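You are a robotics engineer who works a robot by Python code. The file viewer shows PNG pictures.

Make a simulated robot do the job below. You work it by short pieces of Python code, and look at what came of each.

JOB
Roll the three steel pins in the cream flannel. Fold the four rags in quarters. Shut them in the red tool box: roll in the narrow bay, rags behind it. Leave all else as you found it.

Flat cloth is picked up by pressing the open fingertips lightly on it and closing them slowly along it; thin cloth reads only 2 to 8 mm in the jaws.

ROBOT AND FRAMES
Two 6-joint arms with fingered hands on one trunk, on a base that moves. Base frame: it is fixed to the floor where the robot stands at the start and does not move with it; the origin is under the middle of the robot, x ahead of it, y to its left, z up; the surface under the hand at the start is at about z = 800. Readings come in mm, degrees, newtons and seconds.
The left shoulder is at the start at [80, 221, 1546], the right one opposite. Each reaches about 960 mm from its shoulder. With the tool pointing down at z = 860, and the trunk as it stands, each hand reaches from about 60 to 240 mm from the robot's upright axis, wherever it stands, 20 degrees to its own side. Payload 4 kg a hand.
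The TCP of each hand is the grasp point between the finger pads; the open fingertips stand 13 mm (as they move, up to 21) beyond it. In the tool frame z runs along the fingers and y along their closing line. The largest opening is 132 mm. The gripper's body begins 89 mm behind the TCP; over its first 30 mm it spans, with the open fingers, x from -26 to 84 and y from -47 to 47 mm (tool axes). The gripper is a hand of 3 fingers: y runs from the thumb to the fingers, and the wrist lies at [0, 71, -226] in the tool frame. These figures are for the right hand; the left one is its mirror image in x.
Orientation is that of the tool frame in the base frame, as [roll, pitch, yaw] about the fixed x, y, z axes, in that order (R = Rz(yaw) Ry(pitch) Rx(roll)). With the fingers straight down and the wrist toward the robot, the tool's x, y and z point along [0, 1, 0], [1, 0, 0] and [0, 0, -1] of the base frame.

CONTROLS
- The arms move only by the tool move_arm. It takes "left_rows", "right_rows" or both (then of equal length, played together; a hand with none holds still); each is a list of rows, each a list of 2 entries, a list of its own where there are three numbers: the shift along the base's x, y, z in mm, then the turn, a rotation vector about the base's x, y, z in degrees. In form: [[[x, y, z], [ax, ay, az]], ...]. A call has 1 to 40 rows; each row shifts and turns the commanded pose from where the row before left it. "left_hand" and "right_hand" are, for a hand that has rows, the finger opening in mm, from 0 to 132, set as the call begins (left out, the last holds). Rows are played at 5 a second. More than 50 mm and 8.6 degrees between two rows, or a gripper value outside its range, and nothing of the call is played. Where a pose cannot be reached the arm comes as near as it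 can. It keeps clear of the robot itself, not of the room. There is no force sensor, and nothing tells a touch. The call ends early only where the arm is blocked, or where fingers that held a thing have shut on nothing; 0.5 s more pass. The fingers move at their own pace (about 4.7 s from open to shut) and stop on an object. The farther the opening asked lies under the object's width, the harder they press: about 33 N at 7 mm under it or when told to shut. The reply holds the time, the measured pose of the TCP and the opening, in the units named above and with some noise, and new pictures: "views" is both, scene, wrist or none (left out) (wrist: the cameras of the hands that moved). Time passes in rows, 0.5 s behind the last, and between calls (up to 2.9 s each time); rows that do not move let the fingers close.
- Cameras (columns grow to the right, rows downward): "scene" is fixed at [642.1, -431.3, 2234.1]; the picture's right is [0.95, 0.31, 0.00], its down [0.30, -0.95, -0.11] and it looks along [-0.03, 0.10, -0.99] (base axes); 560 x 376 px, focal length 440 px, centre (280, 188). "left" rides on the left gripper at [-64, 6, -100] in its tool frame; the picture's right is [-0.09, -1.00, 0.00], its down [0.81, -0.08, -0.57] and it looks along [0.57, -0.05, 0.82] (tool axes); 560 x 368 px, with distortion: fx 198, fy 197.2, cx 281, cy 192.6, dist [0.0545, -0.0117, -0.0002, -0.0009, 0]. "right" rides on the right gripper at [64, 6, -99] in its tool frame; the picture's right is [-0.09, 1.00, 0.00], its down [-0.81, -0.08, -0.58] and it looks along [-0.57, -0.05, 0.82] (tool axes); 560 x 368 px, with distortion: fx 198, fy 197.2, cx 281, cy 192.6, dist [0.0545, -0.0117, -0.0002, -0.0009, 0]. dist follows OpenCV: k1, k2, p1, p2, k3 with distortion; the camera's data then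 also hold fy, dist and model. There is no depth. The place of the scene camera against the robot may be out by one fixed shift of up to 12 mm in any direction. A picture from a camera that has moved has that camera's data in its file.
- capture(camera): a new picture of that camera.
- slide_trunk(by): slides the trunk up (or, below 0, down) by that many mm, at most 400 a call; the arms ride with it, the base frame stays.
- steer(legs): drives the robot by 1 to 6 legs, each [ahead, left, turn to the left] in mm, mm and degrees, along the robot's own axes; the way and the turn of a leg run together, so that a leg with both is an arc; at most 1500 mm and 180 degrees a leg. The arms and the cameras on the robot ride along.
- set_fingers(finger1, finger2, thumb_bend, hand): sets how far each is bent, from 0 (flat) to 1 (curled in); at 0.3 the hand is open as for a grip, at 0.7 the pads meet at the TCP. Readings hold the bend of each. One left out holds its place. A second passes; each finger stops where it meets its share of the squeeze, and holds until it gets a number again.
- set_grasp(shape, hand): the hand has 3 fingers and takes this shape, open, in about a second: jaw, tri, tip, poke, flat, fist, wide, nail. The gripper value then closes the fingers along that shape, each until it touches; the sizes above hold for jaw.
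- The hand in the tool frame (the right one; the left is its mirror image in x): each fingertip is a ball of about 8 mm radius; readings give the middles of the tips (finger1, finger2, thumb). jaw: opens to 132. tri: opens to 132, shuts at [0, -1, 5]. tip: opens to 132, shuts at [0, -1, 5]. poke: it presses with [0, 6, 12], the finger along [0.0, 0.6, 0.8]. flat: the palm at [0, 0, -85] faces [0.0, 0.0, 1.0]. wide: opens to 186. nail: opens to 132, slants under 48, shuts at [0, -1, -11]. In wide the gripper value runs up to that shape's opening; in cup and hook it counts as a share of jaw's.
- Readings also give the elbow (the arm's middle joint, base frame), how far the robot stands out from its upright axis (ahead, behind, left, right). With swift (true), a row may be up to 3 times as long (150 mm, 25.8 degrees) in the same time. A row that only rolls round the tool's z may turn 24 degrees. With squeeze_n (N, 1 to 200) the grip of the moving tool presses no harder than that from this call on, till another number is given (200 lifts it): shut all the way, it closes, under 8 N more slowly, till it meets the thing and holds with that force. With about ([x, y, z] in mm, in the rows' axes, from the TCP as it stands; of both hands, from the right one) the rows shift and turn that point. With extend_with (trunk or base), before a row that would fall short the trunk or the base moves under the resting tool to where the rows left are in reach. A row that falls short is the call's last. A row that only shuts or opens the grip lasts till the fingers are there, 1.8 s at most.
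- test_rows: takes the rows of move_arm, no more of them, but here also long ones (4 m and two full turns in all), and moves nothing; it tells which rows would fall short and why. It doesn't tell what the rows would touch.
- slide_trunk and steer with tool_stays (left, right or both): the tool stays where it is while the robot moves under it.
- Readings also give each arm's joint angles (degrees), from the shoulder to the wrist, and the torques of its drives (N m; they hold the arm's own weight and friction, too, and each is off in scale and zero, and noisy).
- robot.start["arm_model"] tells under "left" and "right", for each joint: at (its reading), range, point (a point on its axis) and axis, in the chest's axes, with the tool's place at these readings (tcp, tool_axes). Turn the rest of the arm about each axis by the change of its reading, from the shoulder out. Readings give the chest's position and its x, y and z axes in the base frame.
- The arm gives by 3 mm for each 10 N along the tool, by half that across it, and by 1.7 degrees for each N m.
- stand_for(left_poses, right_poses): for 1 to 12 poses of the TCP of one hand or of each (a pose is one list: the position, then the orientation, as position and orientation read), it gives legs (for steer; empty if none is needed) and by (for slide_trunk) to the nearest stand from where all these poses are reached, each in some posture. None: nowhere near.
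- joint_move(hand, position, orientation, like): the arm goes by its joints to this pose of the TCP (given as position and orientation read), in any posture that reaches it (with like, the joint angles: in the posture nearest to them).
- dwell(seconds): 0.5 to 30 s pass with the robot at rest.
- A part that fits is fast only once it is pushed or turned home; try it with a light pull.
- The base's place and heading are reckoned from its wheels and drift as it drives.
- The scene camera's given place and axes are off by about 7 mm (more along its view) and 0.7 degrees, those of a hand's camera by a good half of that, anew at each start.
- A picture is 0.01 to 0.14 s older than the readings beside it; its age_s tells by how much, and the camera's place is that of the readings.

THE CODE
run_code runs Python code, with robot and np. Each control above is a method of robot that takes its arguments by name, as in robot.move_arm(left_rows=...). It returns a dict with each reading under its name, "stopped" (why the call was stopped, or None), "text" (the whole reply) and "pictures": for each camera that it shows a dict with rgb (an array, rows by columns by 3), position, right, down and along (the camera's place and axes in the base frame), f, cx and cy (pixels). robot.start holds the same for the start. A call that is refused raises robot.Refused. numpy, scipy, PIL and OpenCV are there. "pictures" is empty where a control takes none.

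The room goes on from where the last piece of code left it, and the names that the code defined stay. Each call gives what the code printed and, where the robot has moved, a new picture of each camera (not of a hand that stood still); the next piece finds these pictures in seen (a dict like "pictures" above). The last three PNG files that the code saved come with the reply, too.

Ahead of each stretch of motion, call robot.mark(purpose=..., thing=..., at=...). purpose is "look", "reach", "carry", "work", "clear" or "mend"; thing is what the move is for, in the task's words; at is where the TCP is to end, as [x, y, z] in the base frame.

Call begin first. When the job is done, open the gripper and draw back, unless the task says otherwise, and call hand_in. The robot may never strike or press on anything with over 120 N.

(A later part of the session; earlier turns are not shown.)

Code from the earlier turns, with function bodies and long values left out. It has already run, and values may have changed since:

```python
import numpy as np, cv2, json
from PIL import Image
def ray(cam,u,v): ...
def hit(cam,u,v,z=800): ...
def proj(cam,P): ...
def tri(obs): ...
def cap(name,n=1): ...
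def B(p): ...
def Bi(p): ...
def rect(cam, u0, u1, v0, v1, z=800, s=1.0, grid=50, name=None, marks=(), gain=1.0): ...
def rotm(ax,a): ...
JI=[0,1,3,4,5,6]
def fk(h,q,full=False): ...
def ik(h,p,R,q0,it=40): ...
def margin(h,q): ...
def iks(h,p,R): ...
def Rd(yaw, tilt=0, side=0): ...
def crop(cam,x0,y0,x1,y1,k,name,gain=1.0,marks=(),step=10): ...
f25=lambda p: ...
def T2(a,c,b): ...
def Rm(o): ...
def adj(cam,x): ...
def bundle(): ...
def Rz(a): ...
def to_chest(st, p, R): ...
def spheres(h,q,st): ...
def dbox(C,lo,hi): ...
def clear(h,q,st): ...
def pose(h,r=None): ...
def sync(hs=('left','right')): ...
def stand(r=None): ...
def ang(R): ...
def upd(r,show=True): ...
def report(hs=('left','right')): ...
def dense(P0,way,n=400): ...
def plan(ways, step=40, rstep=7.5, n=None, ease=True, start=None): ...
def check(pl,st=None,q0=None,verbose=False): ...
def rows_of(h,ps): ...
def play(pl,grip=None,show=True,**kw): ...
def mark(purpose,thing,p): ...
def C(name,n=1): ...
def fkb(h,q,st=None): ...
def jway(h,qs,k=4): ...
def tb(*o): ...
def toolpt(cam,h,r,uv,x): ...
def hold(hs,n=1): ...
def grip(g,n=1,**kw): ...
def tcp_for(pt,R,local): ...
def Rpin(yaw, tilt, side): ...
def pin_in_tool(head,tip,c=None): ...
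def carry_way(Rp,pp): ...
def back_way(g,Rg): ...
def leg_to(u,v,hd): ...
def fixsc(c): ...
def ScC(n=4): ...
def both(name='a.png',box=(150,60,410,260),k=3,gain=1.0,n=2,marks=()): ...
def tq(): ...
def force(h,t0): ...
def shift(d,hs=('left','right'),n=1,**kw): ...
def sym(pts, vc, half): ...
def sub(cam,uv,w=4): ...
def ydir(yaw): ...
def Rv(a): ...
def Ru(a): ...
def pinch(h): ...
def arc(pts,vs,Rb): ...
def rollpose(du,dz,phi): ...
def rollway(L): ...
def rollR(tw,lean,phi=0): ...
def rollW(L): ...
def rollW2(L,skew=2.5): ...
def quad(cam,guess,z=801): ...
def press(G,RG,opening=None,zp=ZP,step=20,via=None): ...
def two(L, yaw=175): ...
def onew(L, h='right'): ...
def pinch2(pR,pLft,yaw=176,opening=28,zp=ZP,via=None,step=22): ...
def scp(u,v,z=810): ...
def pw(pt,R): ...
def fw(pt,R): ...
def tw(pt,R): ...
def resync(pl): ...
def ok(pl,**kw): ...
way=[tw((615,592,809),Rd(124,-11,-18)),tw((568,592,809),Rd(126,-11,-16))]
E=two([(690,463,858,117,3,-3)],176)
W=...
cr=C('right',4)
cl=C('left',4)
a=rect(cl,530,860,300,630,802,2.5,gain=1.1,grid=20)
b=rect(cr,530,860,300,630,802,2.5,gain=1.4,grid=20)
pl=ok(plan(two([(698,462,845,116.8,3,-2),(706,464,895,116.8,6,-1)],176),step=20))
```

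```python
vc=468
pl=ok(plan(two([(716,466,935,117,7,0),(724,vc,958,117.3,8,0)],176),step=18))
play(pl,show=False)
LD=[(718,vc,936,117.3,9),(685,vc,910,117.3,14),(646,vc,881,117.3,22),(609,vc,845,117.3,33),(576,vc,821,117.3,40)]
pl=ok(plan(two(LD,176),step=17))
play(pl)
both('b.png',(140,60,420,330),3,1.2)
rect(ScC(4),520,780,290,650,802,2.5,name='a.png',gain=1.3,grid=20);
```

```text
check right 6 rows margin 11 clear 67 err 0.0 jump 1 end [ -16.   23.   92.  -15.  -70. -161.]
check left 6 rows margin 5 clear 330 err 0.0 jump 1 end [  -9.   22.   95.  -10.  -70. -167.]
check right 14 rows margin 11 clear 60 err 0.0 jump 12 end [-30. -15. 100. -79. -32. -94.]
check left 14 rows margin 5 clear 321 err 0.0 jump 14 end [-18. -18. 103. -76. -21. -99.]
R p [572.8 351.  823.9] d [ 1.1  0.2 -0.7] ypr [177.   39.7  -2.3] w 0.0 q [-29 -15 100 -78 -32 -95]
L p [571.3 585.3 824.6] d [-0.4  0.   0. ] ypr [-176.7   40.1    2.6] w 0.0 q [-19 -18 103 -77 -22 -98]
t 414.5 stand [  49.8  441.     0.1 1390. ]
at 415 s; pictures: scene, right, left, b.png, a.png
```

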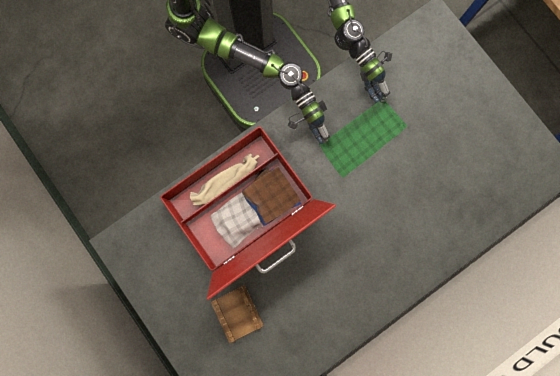

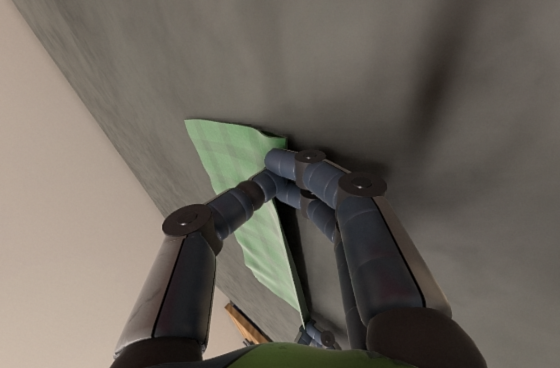

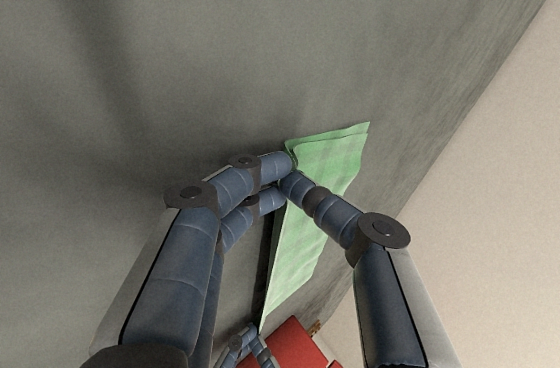

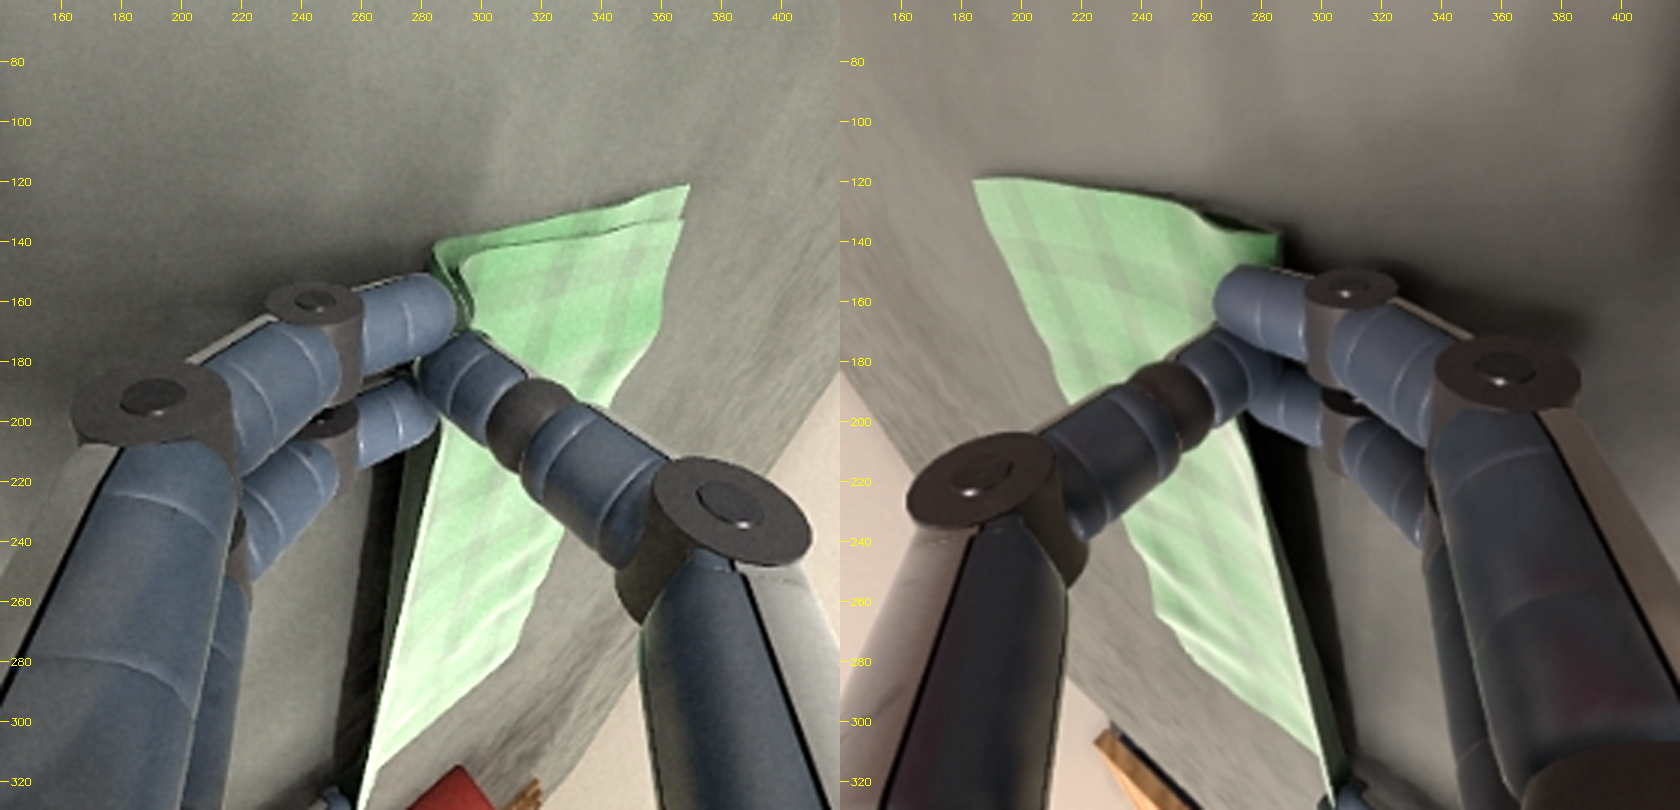

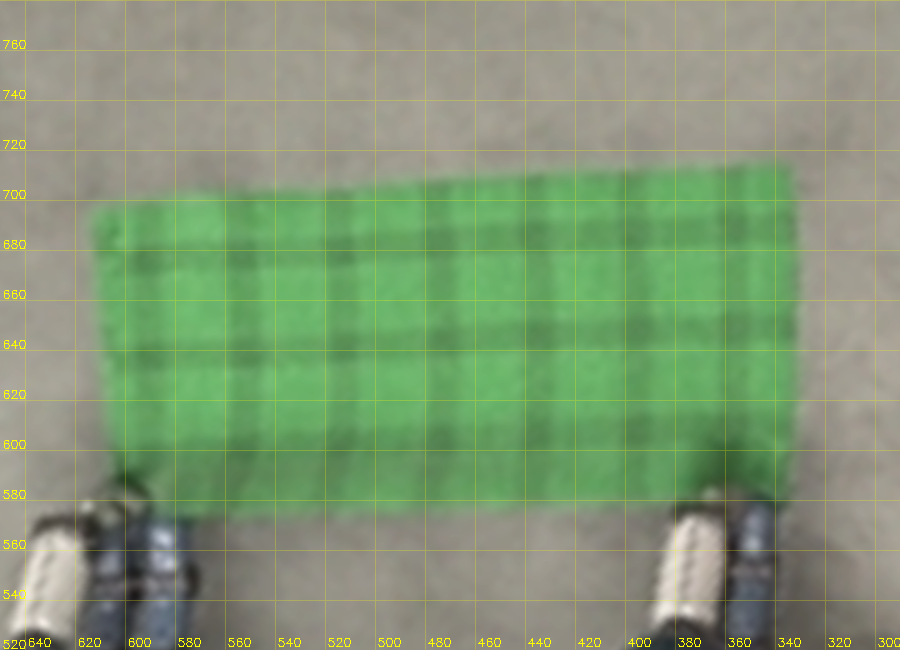

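```python
mark('clear','green rag',(553,350,860))
grip({'left':17,'right':17},2,show=False)
A=two([(558,vc,829,117.5,39),(549,vc,862,120,30)],176)
W={'right':A['right']+[(np.array([590,390,890.]),Rd(135,8)),(np.array([630,453,866.]),Rd(98,0))],
   'left':A['left']+[(np.array([558,630,890.]),Rv(18)@Rd(-170)),(np.array([570,672,900.]),Rv(8)@Rd(-164))]}
pl=ok(plan(W,step=30))
p1={h:pl[h][:4] for h in pl};p2={h:pl[h][4:] for h in pl}
play(p1,show=False)
mark('reach','green rag, middle',(635,468,813))
play(p2,grip={'right':28,'left':28})
cr=C('right',4);cl=C('left',4)
rect(ScC(4),520,760,300,650,802,2.5,name='a.png',gain=1.2,grid=20);
a=rect(cr,530,750,310,640,803,2.5,gain=1.3,grid=20);b=rect(cl,530,750,310,640,803,2.5,gain=1.1,grid=20)
Image.fromarray(np.vstack([a,b])).save('b.png')
```

```text
check right 16 rows margin 5 clear 61 err 0.0 jump 17 end [ -32.   32.   64.  -39. -110.  -75.]
check left 16 rows margin 10 clear 324 err 0.0 jump 22 end [  -1.   -4.  117.  -12.  -67. -162.]
R p [631.2 453.5 865. ] d [ 1.2  0.5 -1. ] ypr [98.1 -0.1  0.3] w 27.6 q [ -31   32   64  -39 -110  -76]
L p [569.7 672.7 899.6] d [-0.3  0.7 -0.4] ypr [-164.1    7.9    2.2] w 27.3 q [  -2   -4  117  -13  -67 -161]
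t 420.8 stand [  49.8  441.     0.1 1390. ]
at 421 s; pictures: scene, right, left, a.png, b.png
```

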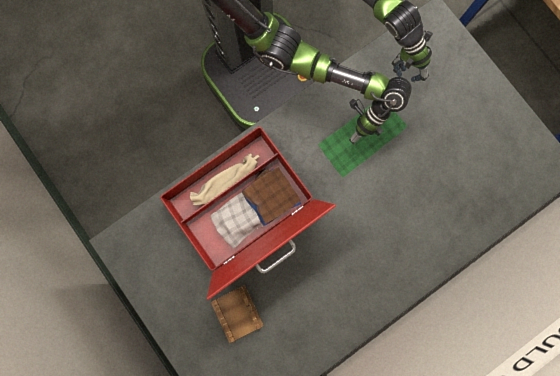

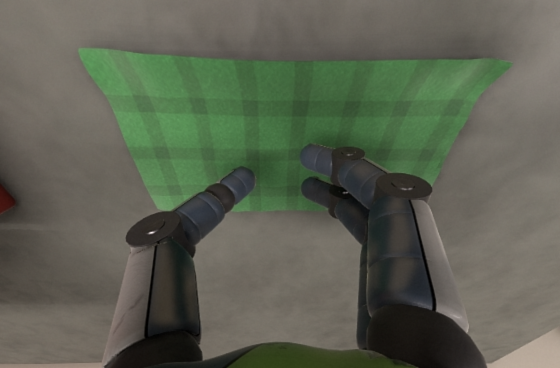

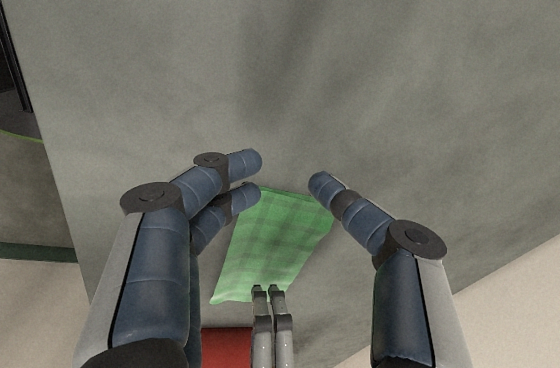

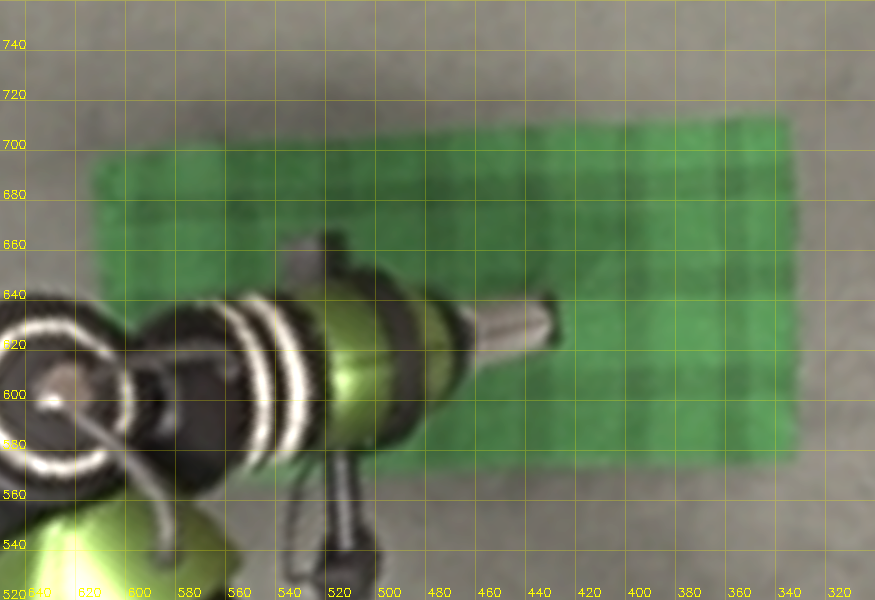

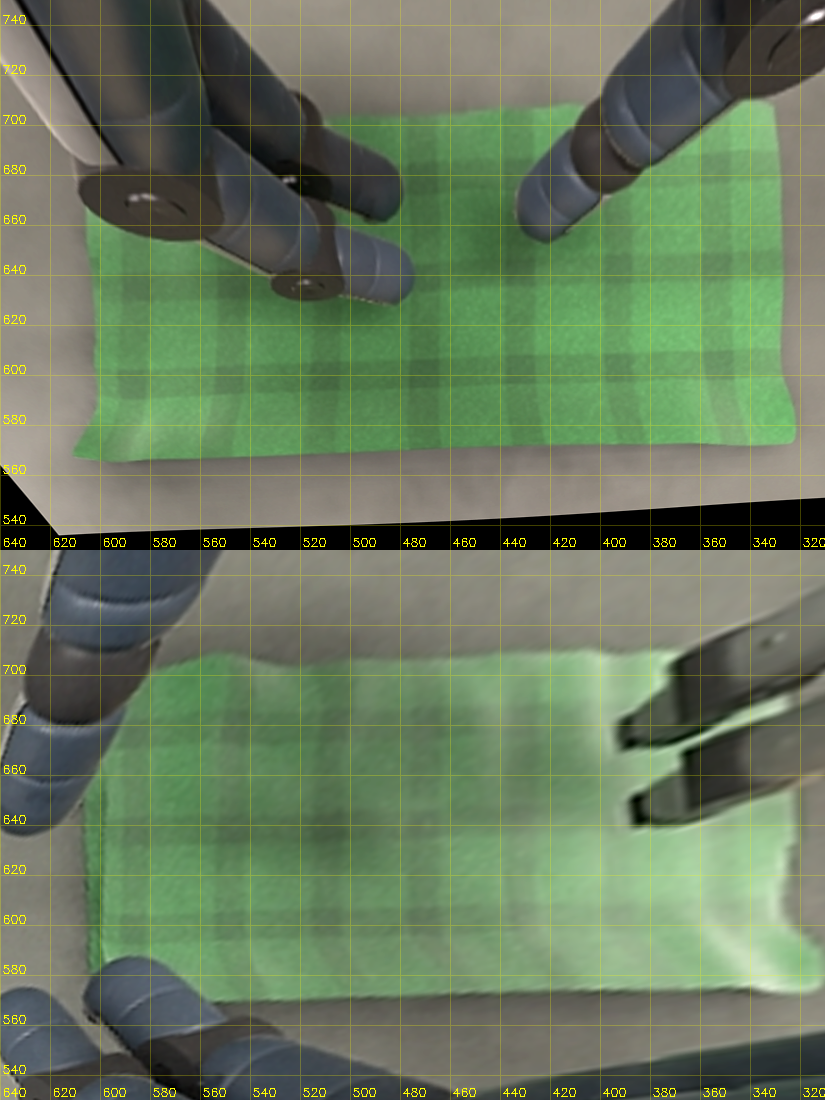

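```python
G={'right':np.array([635,469.5,813.])};RG={'right':Rd(92)}
press(G,RG,None,zp=813.0,step=18)
grip({'right':0},4,squeeze_n=20)
f2=[(637,476,850,92,-1,-2),(641,493,900,92,-6,-8),(644,506,941,92,-11,-13)]
pl=ok(plan(onew(f2),step=22))
mark('work','green rag, second fold',(626,318,841))
play(pl)
both('b.png',(140,0,420,368),3,1.3)
```

```text
check right 7 rows margin 6 clear 204 err 0.0 jump 5 end [ -33.   38.   45.  -34. -103.  -61.]
R p [636.8 470.5 815.3] d [1.8 1.  2.3] ypr [92.1 -0.1 -0.1] w 28.3 q [ -32   38   46  -35 -104  -62]
t 422.5 stand [  49.8  441.     0.1 1390.2]
R p [637.6 471.6 816. ] d [2.6 2.1 3. ] ypr [92.2 -0.3 -0.2] w 0.0 q [ -32   38   46  -35 -104  -62]
t 425.2 stand [  49.8  441.     0.1 1390. ]
check right 8 rows margin 2 clear 203 err 0.0 jump 6 end [ -34.   30.   81.  -34. -113.  -68.]
R p [643.3 506.3 945.8] d [ 0.5  0.4 -0.6] ypr [ 91.8 -11.1 -12.8] w 0.0 q [ -34   30   82  -34 -114  -68]
t 427.3 stand [  49.8  441.     0.1 1390. ]
at 428 s; pictures: scene, right, b.png
```

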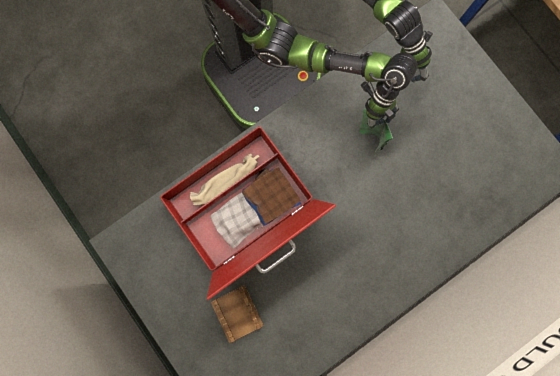

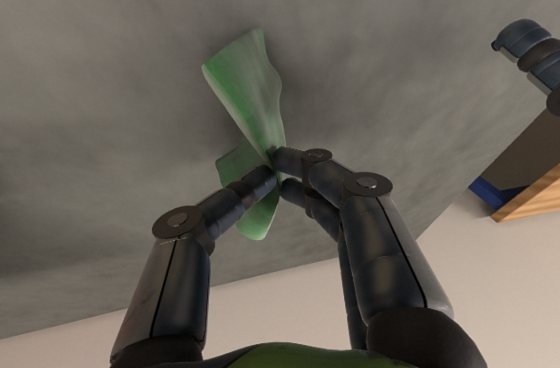

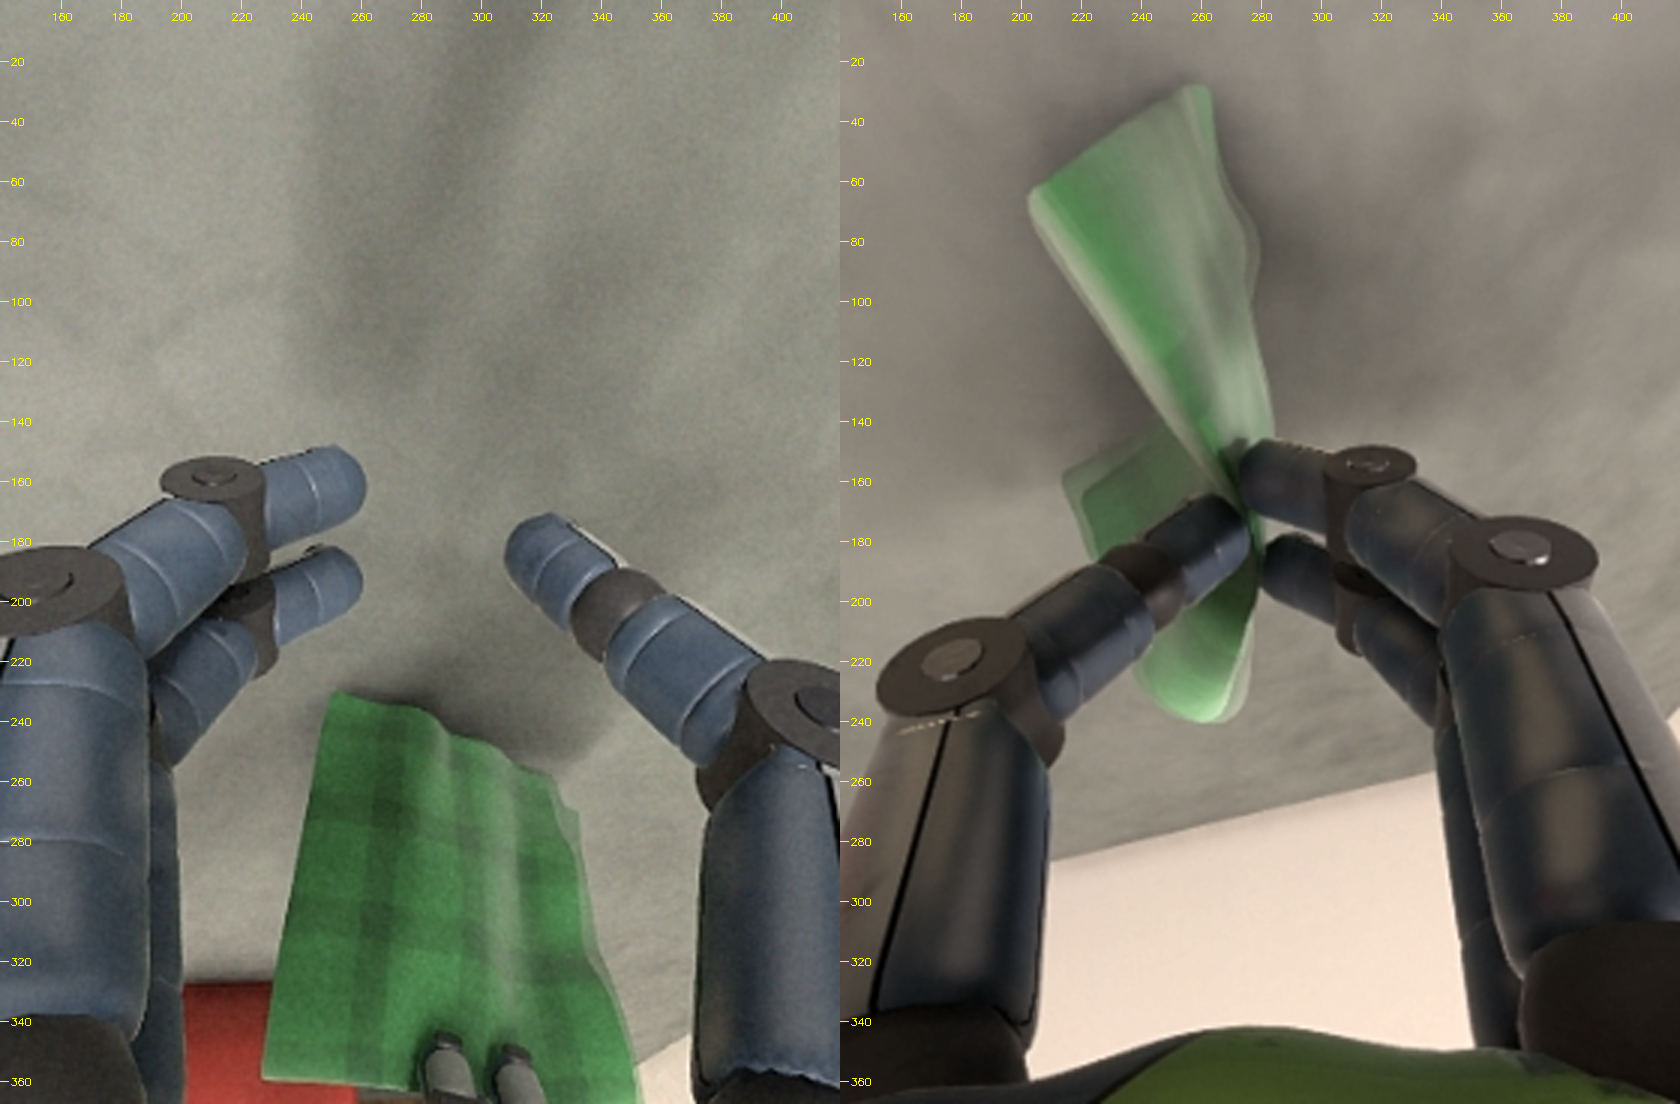

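```python
f2=[(643,486,943,92,-14,-12),(639,450,911,92,-18,-7),(634,406,870,91,-23,-1),(630,365,840,90,-27,0),(626,318,836,90,-25,0)]
f3=[(625,298,868,90,-23,-1),(625,268,912,90,-22,-4),(625,225,932,90,-23,-5),(625,190,930,90,-24,-4)]
pl=ok(plan(onew(f2),step=18));play(pl,show=False)
mark('carry','green rag, into the wide bay',(623,50,858))
pl=ok(plan(onew(f3),step=18));play(pl)
cr=C('right',3);cl=C('left',3);sc=ScC(4)
crop(cr,200,0,400,260,4,'a.png',1.4,step=20)
rect(sc,520,720,150,360,850,4,name='c.png',gain=1.3,grid=20);
crop(cl,160,280,320,368,7,'b.png',1.3,step=20);
```

```text
check right 15 rows margin 2 clear 26 err 0.0 jump 3 end [  -8.   19.   82.  -15. -103.  -85.]
check right 12 rows margin 4 clear 28 err 0.0 jump 3 end [   7.   19.   98.  -16. -110. -103.]
R p [626.  188.6 934.8] d [ 1.4 -0.1 -0.6] ypr [ 90. -24.  -4.] w 0.0 q [   7   19   98  -16 -110 -103]
t 435.8 stand [  49.8  441.     0.1 1390. ]
at 436 s; pictures: scene, right, a.png, c.png, b.png
```

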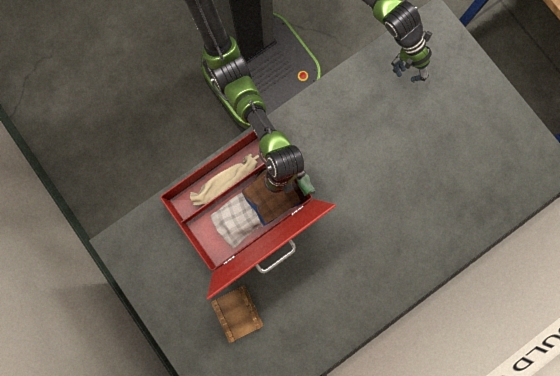

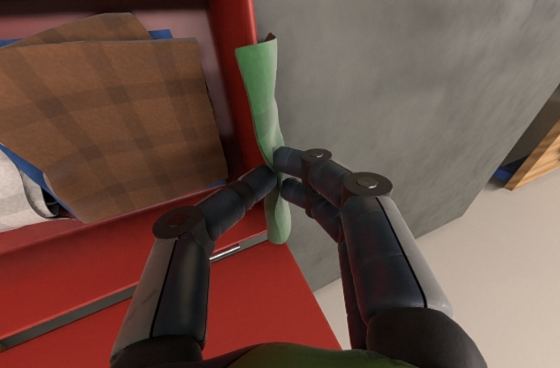

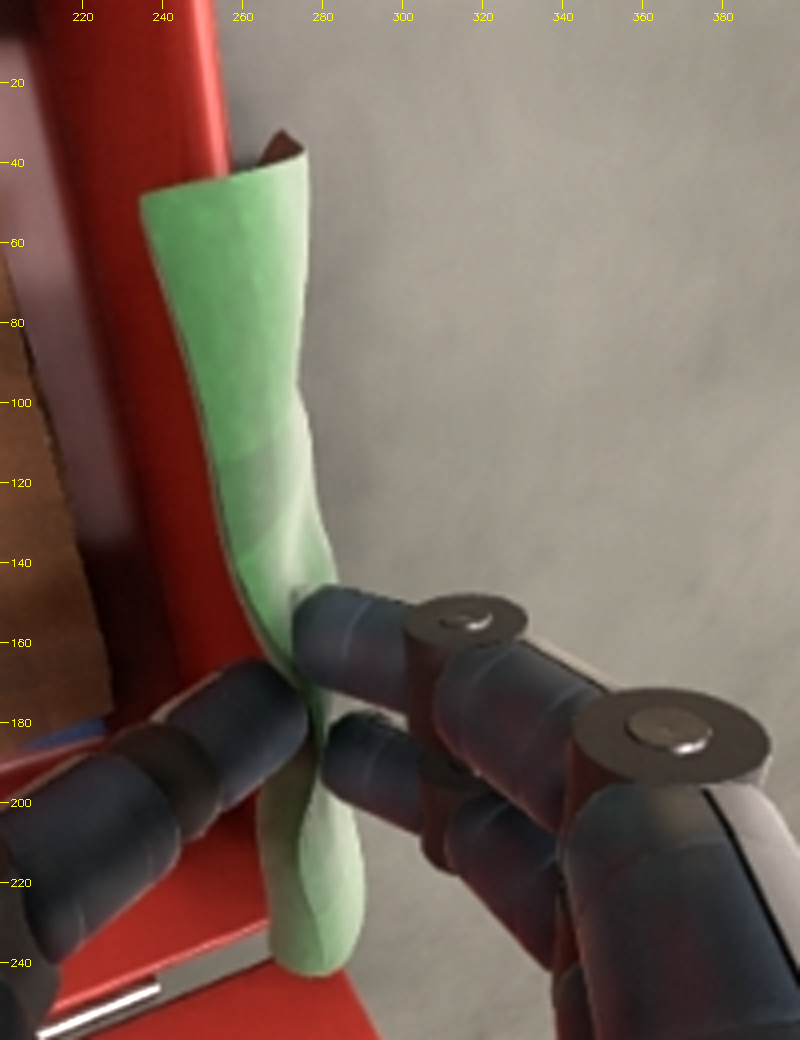

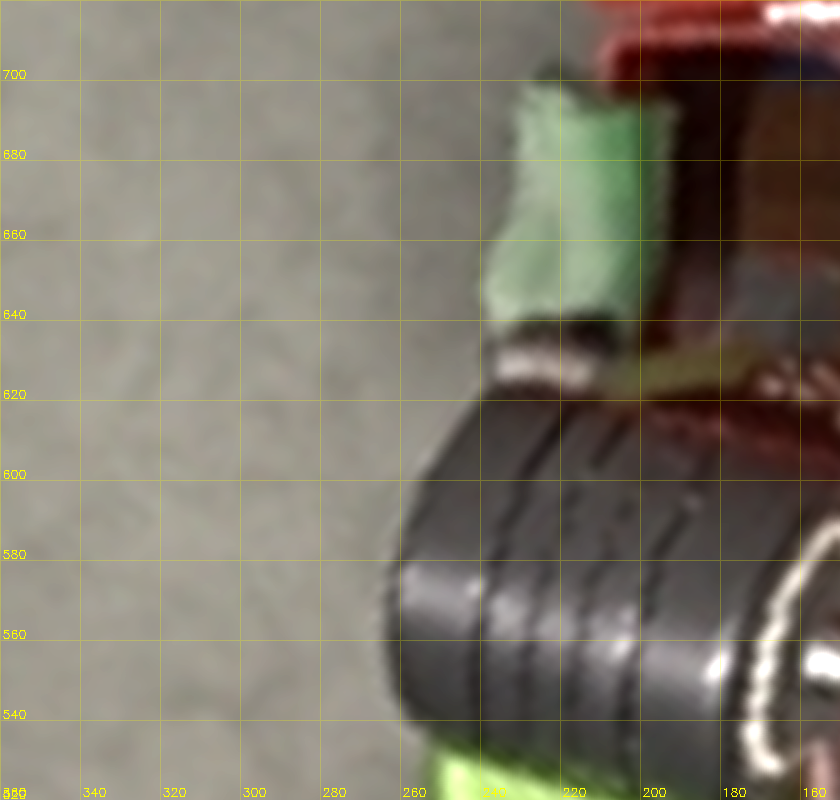

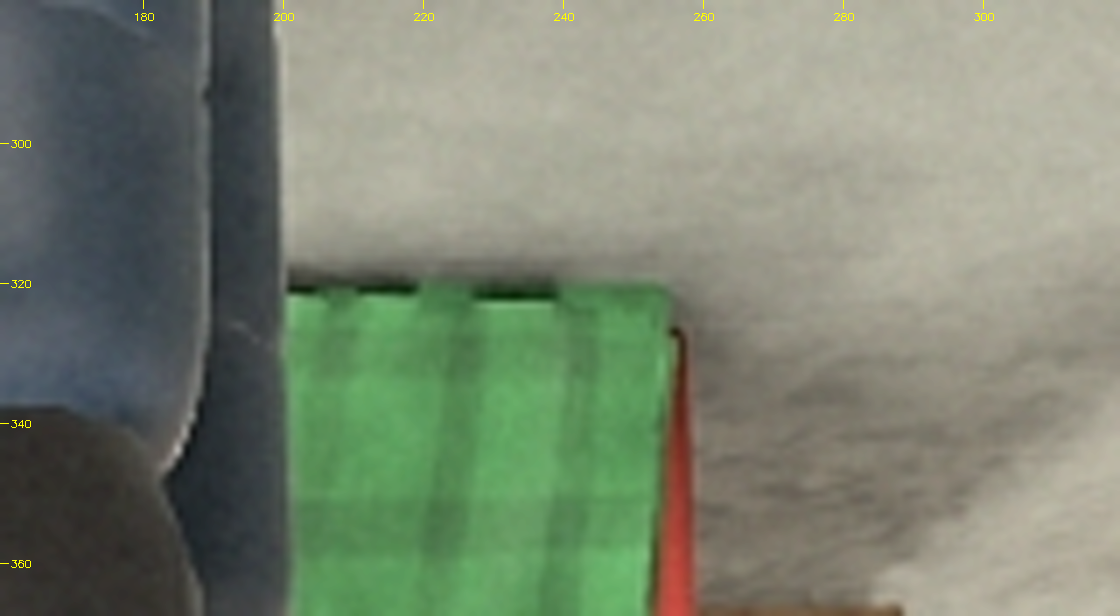

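```python
f4=[(624,150,916,90,-26,-1),(622,110,890,90,-29,0),(622,76,867,90,-31,0),(622,48,850,90,-31,0)]
pl=ok(plan(onew(f4),step=15))
play(pl)
cr=C('right',4);sc=ScC(6)
crop(cr,200,0,520,260,3,'a.png',1.4,step=20)
rect(sc,530,730,0,220,832,4,name='c.png',gain=1.3,grid=20);
```

```text
check right 13 rows margin 5 clear -26 err 0.0 jump 2 end [  25.   26.   73.   -8.  -95. -116.]
R p [622.8  46.2 854.6] d [ 0.8  0.2 -0.6] ypr [ 90.2 -30.9   0. ] w 0.0 q [  25   26   73   -8  -95 -116]
t 438.9 stand [  49.8  441.     0.1 1390. ]
at 439 s; pictures: scene, right, a.png, c.png
```

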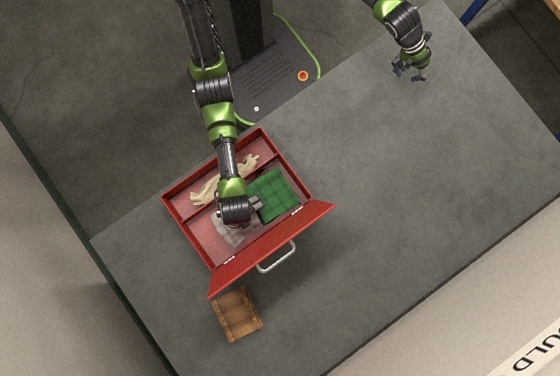

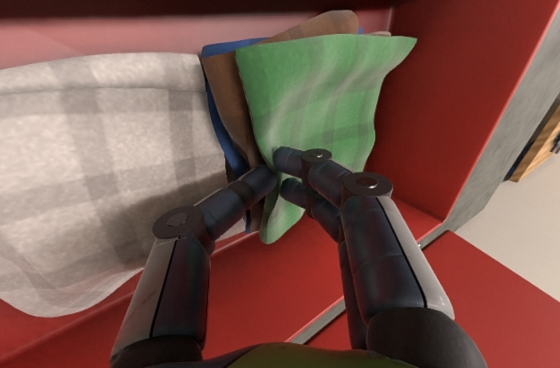

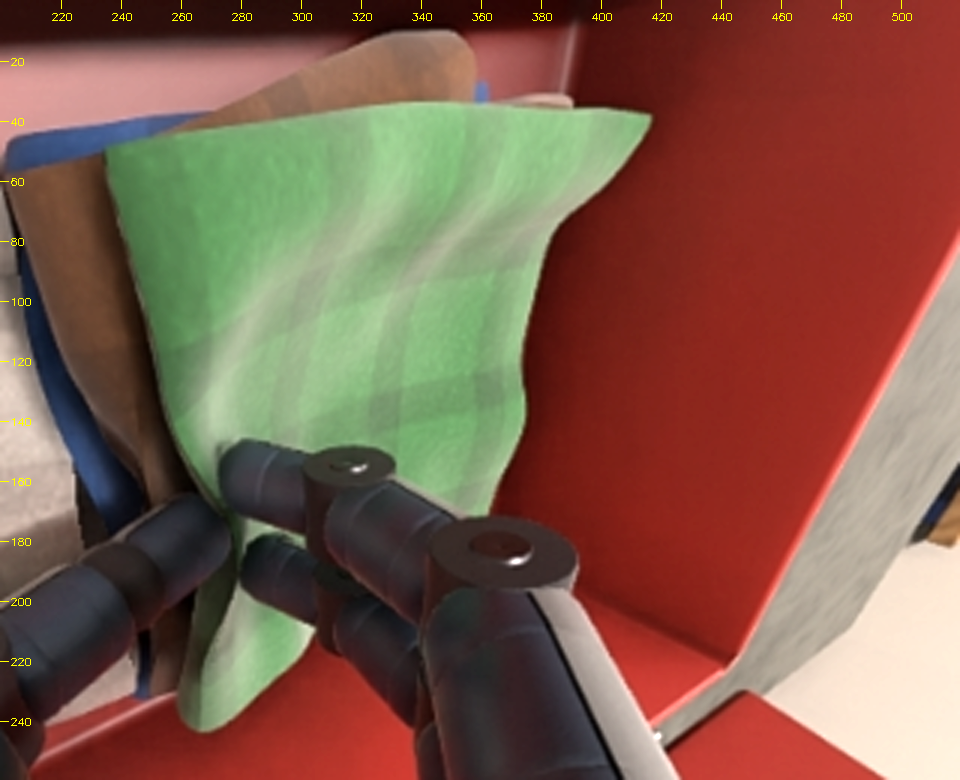

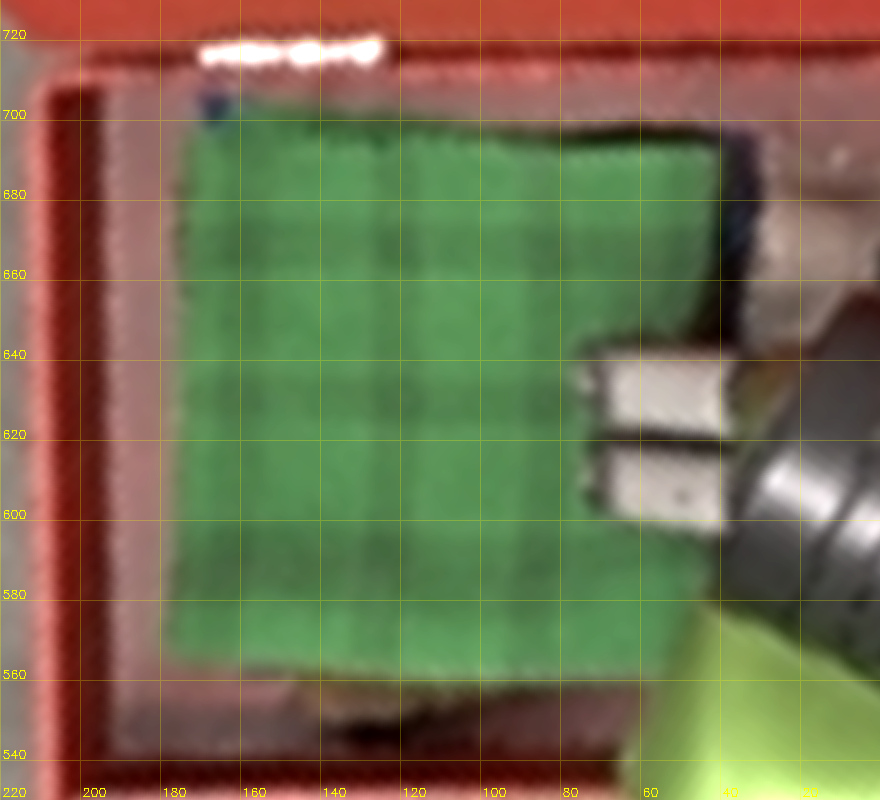

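```python
HG=np.array([722.,898.])
def lidpt(th,r,n=0,v=0):
    a=np.radians(th);return np.array([HG[0]-r*np.cos(a)+n*np.sin(a),v,HG[1]+r*np.sin(a)+n*np.cos(a)])
print(lidpt(101,146,64),lidpt(0,146,64),lidpt(101,272,0))
def scan(h,W,st,q0):
    q=np.array(q0,float);out=[]
    for p,R in W:
        qn,e=ik(h,*to_chest(st,p,R),q);out.append((e,margin(h,qn),abs(qn-q).max(),qn[JI].round().astype(int)));q=qn
    return out
q0=[-12,24,0,95,-12,-72,-160]
ths=np.linspace(101,4,14)
print('edge')
for st in [(50,441,0,1390),(-40,441,0,1390),(-80,400,0,1390),(-80,330,0,1390),(-80,330,0,1480)]:
  for v in (170,):
    W=[pw(lidpt(t,255,0,v),Rv(np.interp(t,[4,101],[45,12]))@Rd(180)) for t in ths]
    o=scan('right',W,st,q0);print(st,v,'err',round(max(x[0] for x in o),1),'margin',round(min(x[1] for x in o)),'jump',round(max(x[2] for x in o[1:])),o[0][3],o[7][3],o[-1][3])
print('handle')
for st in [(50,441,0,1390),(140,300,0,1520),(140,260,0,1450),(180,260,0,1520),(180,260,0,1450),(120,260,0,1400)]:
  for ph0 in (-30,-20):
    W=[pw(lidpt(t,146,64,30),Rv(np.interp(t,[0,101],[15,ph0]))@Rd(180)) for t in np.linspace(101,0,14)]
    o=scan('right',W,st,q0);print(st,ph0,'err',round(max(x[0] for x in o),1),'margin',round(min(x[1] for x in o)),'jump',round(max(x[2] for x in o[1:])),o[0][3],o[7][3],o[-1][3])
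print([ (j['range']) for j in robot.start['arm_model']['right']['joints']] if 'joints' in robot.start['arm_model']['right'] else robot.start['arm_model']['right'].keys())
```

```text
[ 812.7    0.  1029.1] [576.   0. 962.] [ 773.9    0.  1165. ]
edge
(50, 441, 0, 1390) 170 err 426.5 margin 0 jump 18 [   5   40   98    4  -87 -172] [  11   -4  146   11  -72 -172] [  41  -33  133   72  -44 -172]
(-40, 441, 0, 1390) 170 err 309.0 margin 0 jump 18 [   5   52   75    4  -75 -172] [   8    8  131    8  -70 -172] [  19  -24  125   50  -25 -172]
(-80, 400, 0, 1390) 170 err 84.7 margin 0 jump 14 [   1   58   62    1  -68 -172] [   1   12  125    1  -67 -172] [   2  -20  117    8  -13 -172]
(-80, 330, 0, 1390) 170 err 17.1 margin 0 jump 18 [  -5   58   61   -5  -68 -172] [  -9   12  124  -10  -67 -172] [ -14  -19  116  -49  -19 -131]
(-80, 330, 0, 1480) 170 err 11.1 margin 0 jump 39 [  -5   52   57   -5  -58 -172] [  -9    5  116  -11  -52 -170] [-14 -17 100 -99 -14 -79]
handle
(50, 441, 0, 1390) -30 err 849.3 margin 0 jump 55 [  14   80    2    2  -72 -172] [  37  124    2   82  -76 -172] [  48  124    2   62  -79 -172]
(50, 441, 0, 1390) -20 err 850.7 margin 0 jump 64 [  15   83    2    6  -58 -172] [  38  124    2   84  -77 -172] [  48  124    2   65  -77 -172]
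(140, 300, 0, 1520) -30 err 136.8 margin 0 jump 18 [   4   49   41    1  -80 -172] [   7    7  111    4  -85 -172] [  12  -22  121   14  -45 -172]
(140, 300, 0, 1520) -20 err 136.8 margin 0 jump 11 [   4   39   61    2  -80 -172] [   7    5  114    5  -80 -172] [  12  -22  121   14  -45 -172]
(140, 260, 0, 1450) -30 err 55.4 margin 0 jump 14 [   1   48   54    0  -92 -172] [   1   12  118    1  -96 -172] [   2  -22  132    2  -55 -172]
(140, 260, 0, 1450) -20 err 55.4 margin 0 jump 10 [   1   40   70    0  -90 -172] [   1    9  121    1  -92 -172] [   2  -22  132    2  -55 -172]
(180, 260, 0, 1520) -30 err 62.9 margin 0 jump 12 [   1   38   60    0  -89 -172] [   1    1  119    1  -86 -172] [   2  -30  125    3  -40 -172]
(180, 260, 0, 1520) -20 err 62.9 margin 0 jump 9 [   1   31   74    0  -85 -172] [   1   -2  122    1  -81 -172] [   2  -30  125    3  -40 -172]
(180, 260, 0, 1450) -30 err 58.7 margin 0 jump 11 [   1   40   69    0  -99 -172] [   1    7  126    1  -98 -172] [   2  -29  136    2  -52 -172]
(180, 260, 0, 1450) -20 err 58.7 margin 0 jump 9 [   1   34   82    0  -95 -172] [   1    4  128    1  -93 -172] [   2  -29  136    2  -52 -172]
(120, 260, 0, 1400) -30 err 52.6 margin 0 jump 14 [   1   54   51    0  -95 -172] [   1   19  118    1 -103 -172] [   2  -16  136    2  -65 -172]
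(120, 260, 0, 1400) -20 err 52.6 margin 0 jump 10 [   1   46   68    0  -94 -172] [   1   17  121    1  -99 -172] [   2  -16  136    2  -65 -172]
dict_keys(['at', 'range', 'point', 'axis', 'slides', 'tcp', 'tool_axes'])
at 439 s; pictures: none, as the robot has not moved
```

```python
print(robot.start['arm_model']['right']['range'])
print('edge left')
for st in [(50,441,0,1390),(50,400,0,1390),(50,350,0,1390)]:
  for v,yw in ((175,-180),(175,-165)):
   for ph in ((45,12),(55,20)):
    W=[pw(lidpt(t,255,0,v),Rv(np.interp(t,[4,101],ph))@Rd(yw)) for t in ths]
    o=scan('left',W,st,[-35,40,0,60,-40,-70,-120]);print(st,v,yw,ph,'err',round(max(x[0] for x in o),1),'margin',round(min(x[1] for x in o)),'jump',round(max(x[2] for x in o[1:])),o[0][3],o[7][3],o[-1][3])
print('edge right')
for st in [(50,441,0,1390),(-60,250,0,1390),(-80,200,0,1390)]:
  for v,yw in ((175,180),(175,160)):
    W=[pw(lidpt(t,255,0,v),Rv(np.interp(t,[4,101],[45,12]))@Rd(yw)) for t in ths]
    o=scan('right',W,st,q0);print(st,v,yw,'err',round(max(x[0] for x in o),1),'margin',round(min(x[1] for x in o)),'jump',round(max(x[2] for x in o[1:])),o[0][3],o[7][3],o[-1][3])
print('handle')
for st in [(140,120,0,1450),(140,120,0,1390),(110,150,0,1390)]:
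  for ph0 in (-30,-20):
    W=[pw(lidpt(t,146,64,20),Rv(np.interp(t,[0,101],[10,ph0]))@Rd(176)) for t in np.linspace(101,0,14)]
    o=scan('right',W,st,q0);print(st,ph0,'err',round(max(x[0] for x in o),1),'margin',round(min(x[1] for x in o)),'jump',round(max(x[2] for x in o[1:])),o[0][3],o[7][3],o[-1][3])
```

```text
[[-107.0, 107.0], [-66.0, 124.0], [0.0, 0.0], [2.0, 147.0], [-164.0, 164.0], [-115.0, 115.0], [-172.0, 172.0]]
edge left
(50, 441, 0, 1390) 175 -180 (45, 12) err 0.0 margin 27 jump 21 [ -43   74   29  -36  -65 -133] [ -63   33   90  -58  -81 -131] [-76  19  74 -84 -76 -95]
(50, 441, 0, 1390) 175 -180 (55, 20) err 0.0 margin 29 jump 14 [ -44   65   44  -42  -65 -133] [ -65   30   91  -67  -75 -126] [-78  19  68 -96 -78 -85]
(50, 441, 0, 1390) 175 -165 (45, 12) err 707.5 margin 0 jump 278 [ -44   88    2  -47  -61 -106] [-63  46  76 -64 -88 172] [-77  50  34 -84 -85 172]
(50, 441, 0, 1390) 175 -165 (55, 20) err 0.0 margin 27 jump 18 [ -45   70   33  -50  -70 -114] [ -66   32   86  -72  -84 -112] [-78  22  63 -94 -88 -73]
(50, 400, 0, 1390) 175 -180 (45, 12) err 0.0 margin 29 jump 14 [ -40   64   48  -33  -71 -141] [ -61   28   99  -56  -81 -135] [-75  12  84 -83 -75 -97]
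(50, 400, 0, 1390) 175 -180 (55, 20) err 0.0 margin 30 jump 11 [ -42   58   57  -38  -69 -140] [ -63   25   99  -65  -75 -130] [-77  12  77 -95 -77 -88]
(50, 400, 0, 1390) 175 -165 (45, 12) err 0.0 margin 26 jump 16 [ -41   68   40  -41  -76 -124] [ -62   31   95  -63  -89 -121] [-75  15  80 -83 -85 -85]
(50, 400, 0, 1390) 175 -165 (55, 20) err 0.0 margin 28 jump 12 [ -43   62   51  -46  -74 -123] [ -64   27   95  -71  -83 -116] [-77  15  74 -94 -87 -76]
(50, 350, 0, 1390) 175 -180 (45, 12) err 0.0 margin 23 jump 11 [ -37   58   62  -29  -76 -147] [ -58   23  108  -53  -81 -140] [ -73    5   93  -82  -74 -100]
(50, 350, 0, 1390) 175 -180 (55, 20) err 0.0 margin 25 jump 10 [ -39   53   69  -35  -72 -146] [ -61   19  108  -62  -75 -134] [-75   4  87 -95 -75 -90]
(50, 350, 0, 1390) 175 -165 (45, 12) err 0.0 margin 25 jump 12 [ -38   60   56  -38  -81 -132] [ -59   25  104  -61  -88 -126] [-73   7  90 -83 -84 -88]
(50, 350, 0, 1390) 175 -165 (55, 20) err 0.0 margin 30 jump 10 [ -40   55   64  -43  -77 -130] [ -61   21  105  -69  -83 -120] [-75   7  84 -94 -85 -79]
edge right
(50, 441, 0, 1390) 175 180 err 425.5 margin 0 jump 19 [   5   40   99    4  -87 -172] [  10   -5  146   10  -72 -172] [  40  -34  134   71  -42 -172]
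(50, 441, 0, 1390) 175 160 err 4.9 margin 0 jump 23 [   2   40   98  -11  -88 -165] [   4   -5  146   -9  -73 -163] [   8  -40  129  -41   -7 -125]
(-60, 250, 0, 1390) 175 180 err 0.0 margin 3 jump 15 [ -13   57   63  -11  -70 -168] [ -23   13  123  -22  -70 -164] [ -32  -16  114  -69  -35 -111]
(-60, 250, 0, 1390) 175 160 err 0.0 margin 22 jump 14 [ -15   59   60  -25  -73 -146] [ -26   15  121  -37  -76 -142] [-36 -14 112 -74 -51 -93]
(-80, 200, 0, 1390) 175 180 err 0.0 margin 8 jump 16 [ -17   63   50  -15  -64 -163] [ -28   18  116  -28  -69 -159] [ -38   -9  108  -71  -40 -110]
(-80, 200, 0, 1390) 175 160 err 0.0 margin 28 jump 18 [ -19   67   44  -29  -68 -139] [ -30   20  113  -42  -76 -138] [-41  -7 106 -75 -56 -92]
handle
(140, 120, 0, 1450) -30 err 0.0 margin 6 jump 14 [ -11   51   49   -4  -91 -166] [ -17   16  113  -11  -99 -164] [ -28  -14  127  -25  -70 -149]
(140, 120, 0, 1450) -20 err 0.0 margin 6 jump 10 [ -12   42   66   -6  -89 -166] [ -18   13  116  -13  -95 -163] [ -28  -14  127  -25  -70 -149]
(140, 120, 0, 1390) -30 err 0.0 margin 5 jump 12 [ -11   53   55   -4  -99 -167] [ -17   22  116  -12 -108 -166] [ -28  -10  134  -23  -80 -154]
(140, 120, 0, 1390) -20 err 0.0 margin 5 jump 9 [ -12   45   71   -7  -97 -166] [ -18   19  120  -13 -105 -165] [ -28  -10  134  -23  -80 -154]
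(110, 150, 0, 1390) -30 err 0.0 margin 3 jump 16 [  -8   59   43   -4  -93 -169] [ -12   24  112   -9 -106 -169] [ -20   -8  132  -18  -78 -160]
(110, 150, 0, 1390) -20 err 0.0 margin 3 jump 10 [  -9   50   62   -5  -93 -169] [ -13   22  116  -10 -103 -168] [ -20   -8  132  -18  -78 -160]
at 439 s; pictures: none, as the robot has not moved
```

```python
mark('clear','green rag',(380,-220,1000))
play(plan(onew([(622,46,852,90,-31,0)]),n=2),grip={'right':19},show=False)
pl=ok(plan(onew([(622,33,864,90,-30,0),(621,27,895,90,-26,0),(590,10,965,90,-16,-4),(545,-15,1000,90,-10,-6)]),step=30))
play(pl)
cr=C('right',6);sc=ScC(10)
crop(cr,0,0,560,300,2,'a.png',1.5,step=20)
rect(sc,400,740,-190,220,825,2.5,name='b.png',gain=1.3,grid=20);
```

```text
check right 8 rows margin 6 clear -26 err 0.0 jump 8 end [  28.   18.  112.  -25. -109. -129.]
R p [ 545.3  -14.5 1004.9] d [ 0.9  0.5 -0.7] ypr [ 89.7 -10.4  -5.9] w 19.2 q [  28   19  112  -25 -109 -129]
t 441.9 stand [  49.8  441.     0.1 1390. ]
at 442 s; pictures: scene, right, a.png, b.png
```

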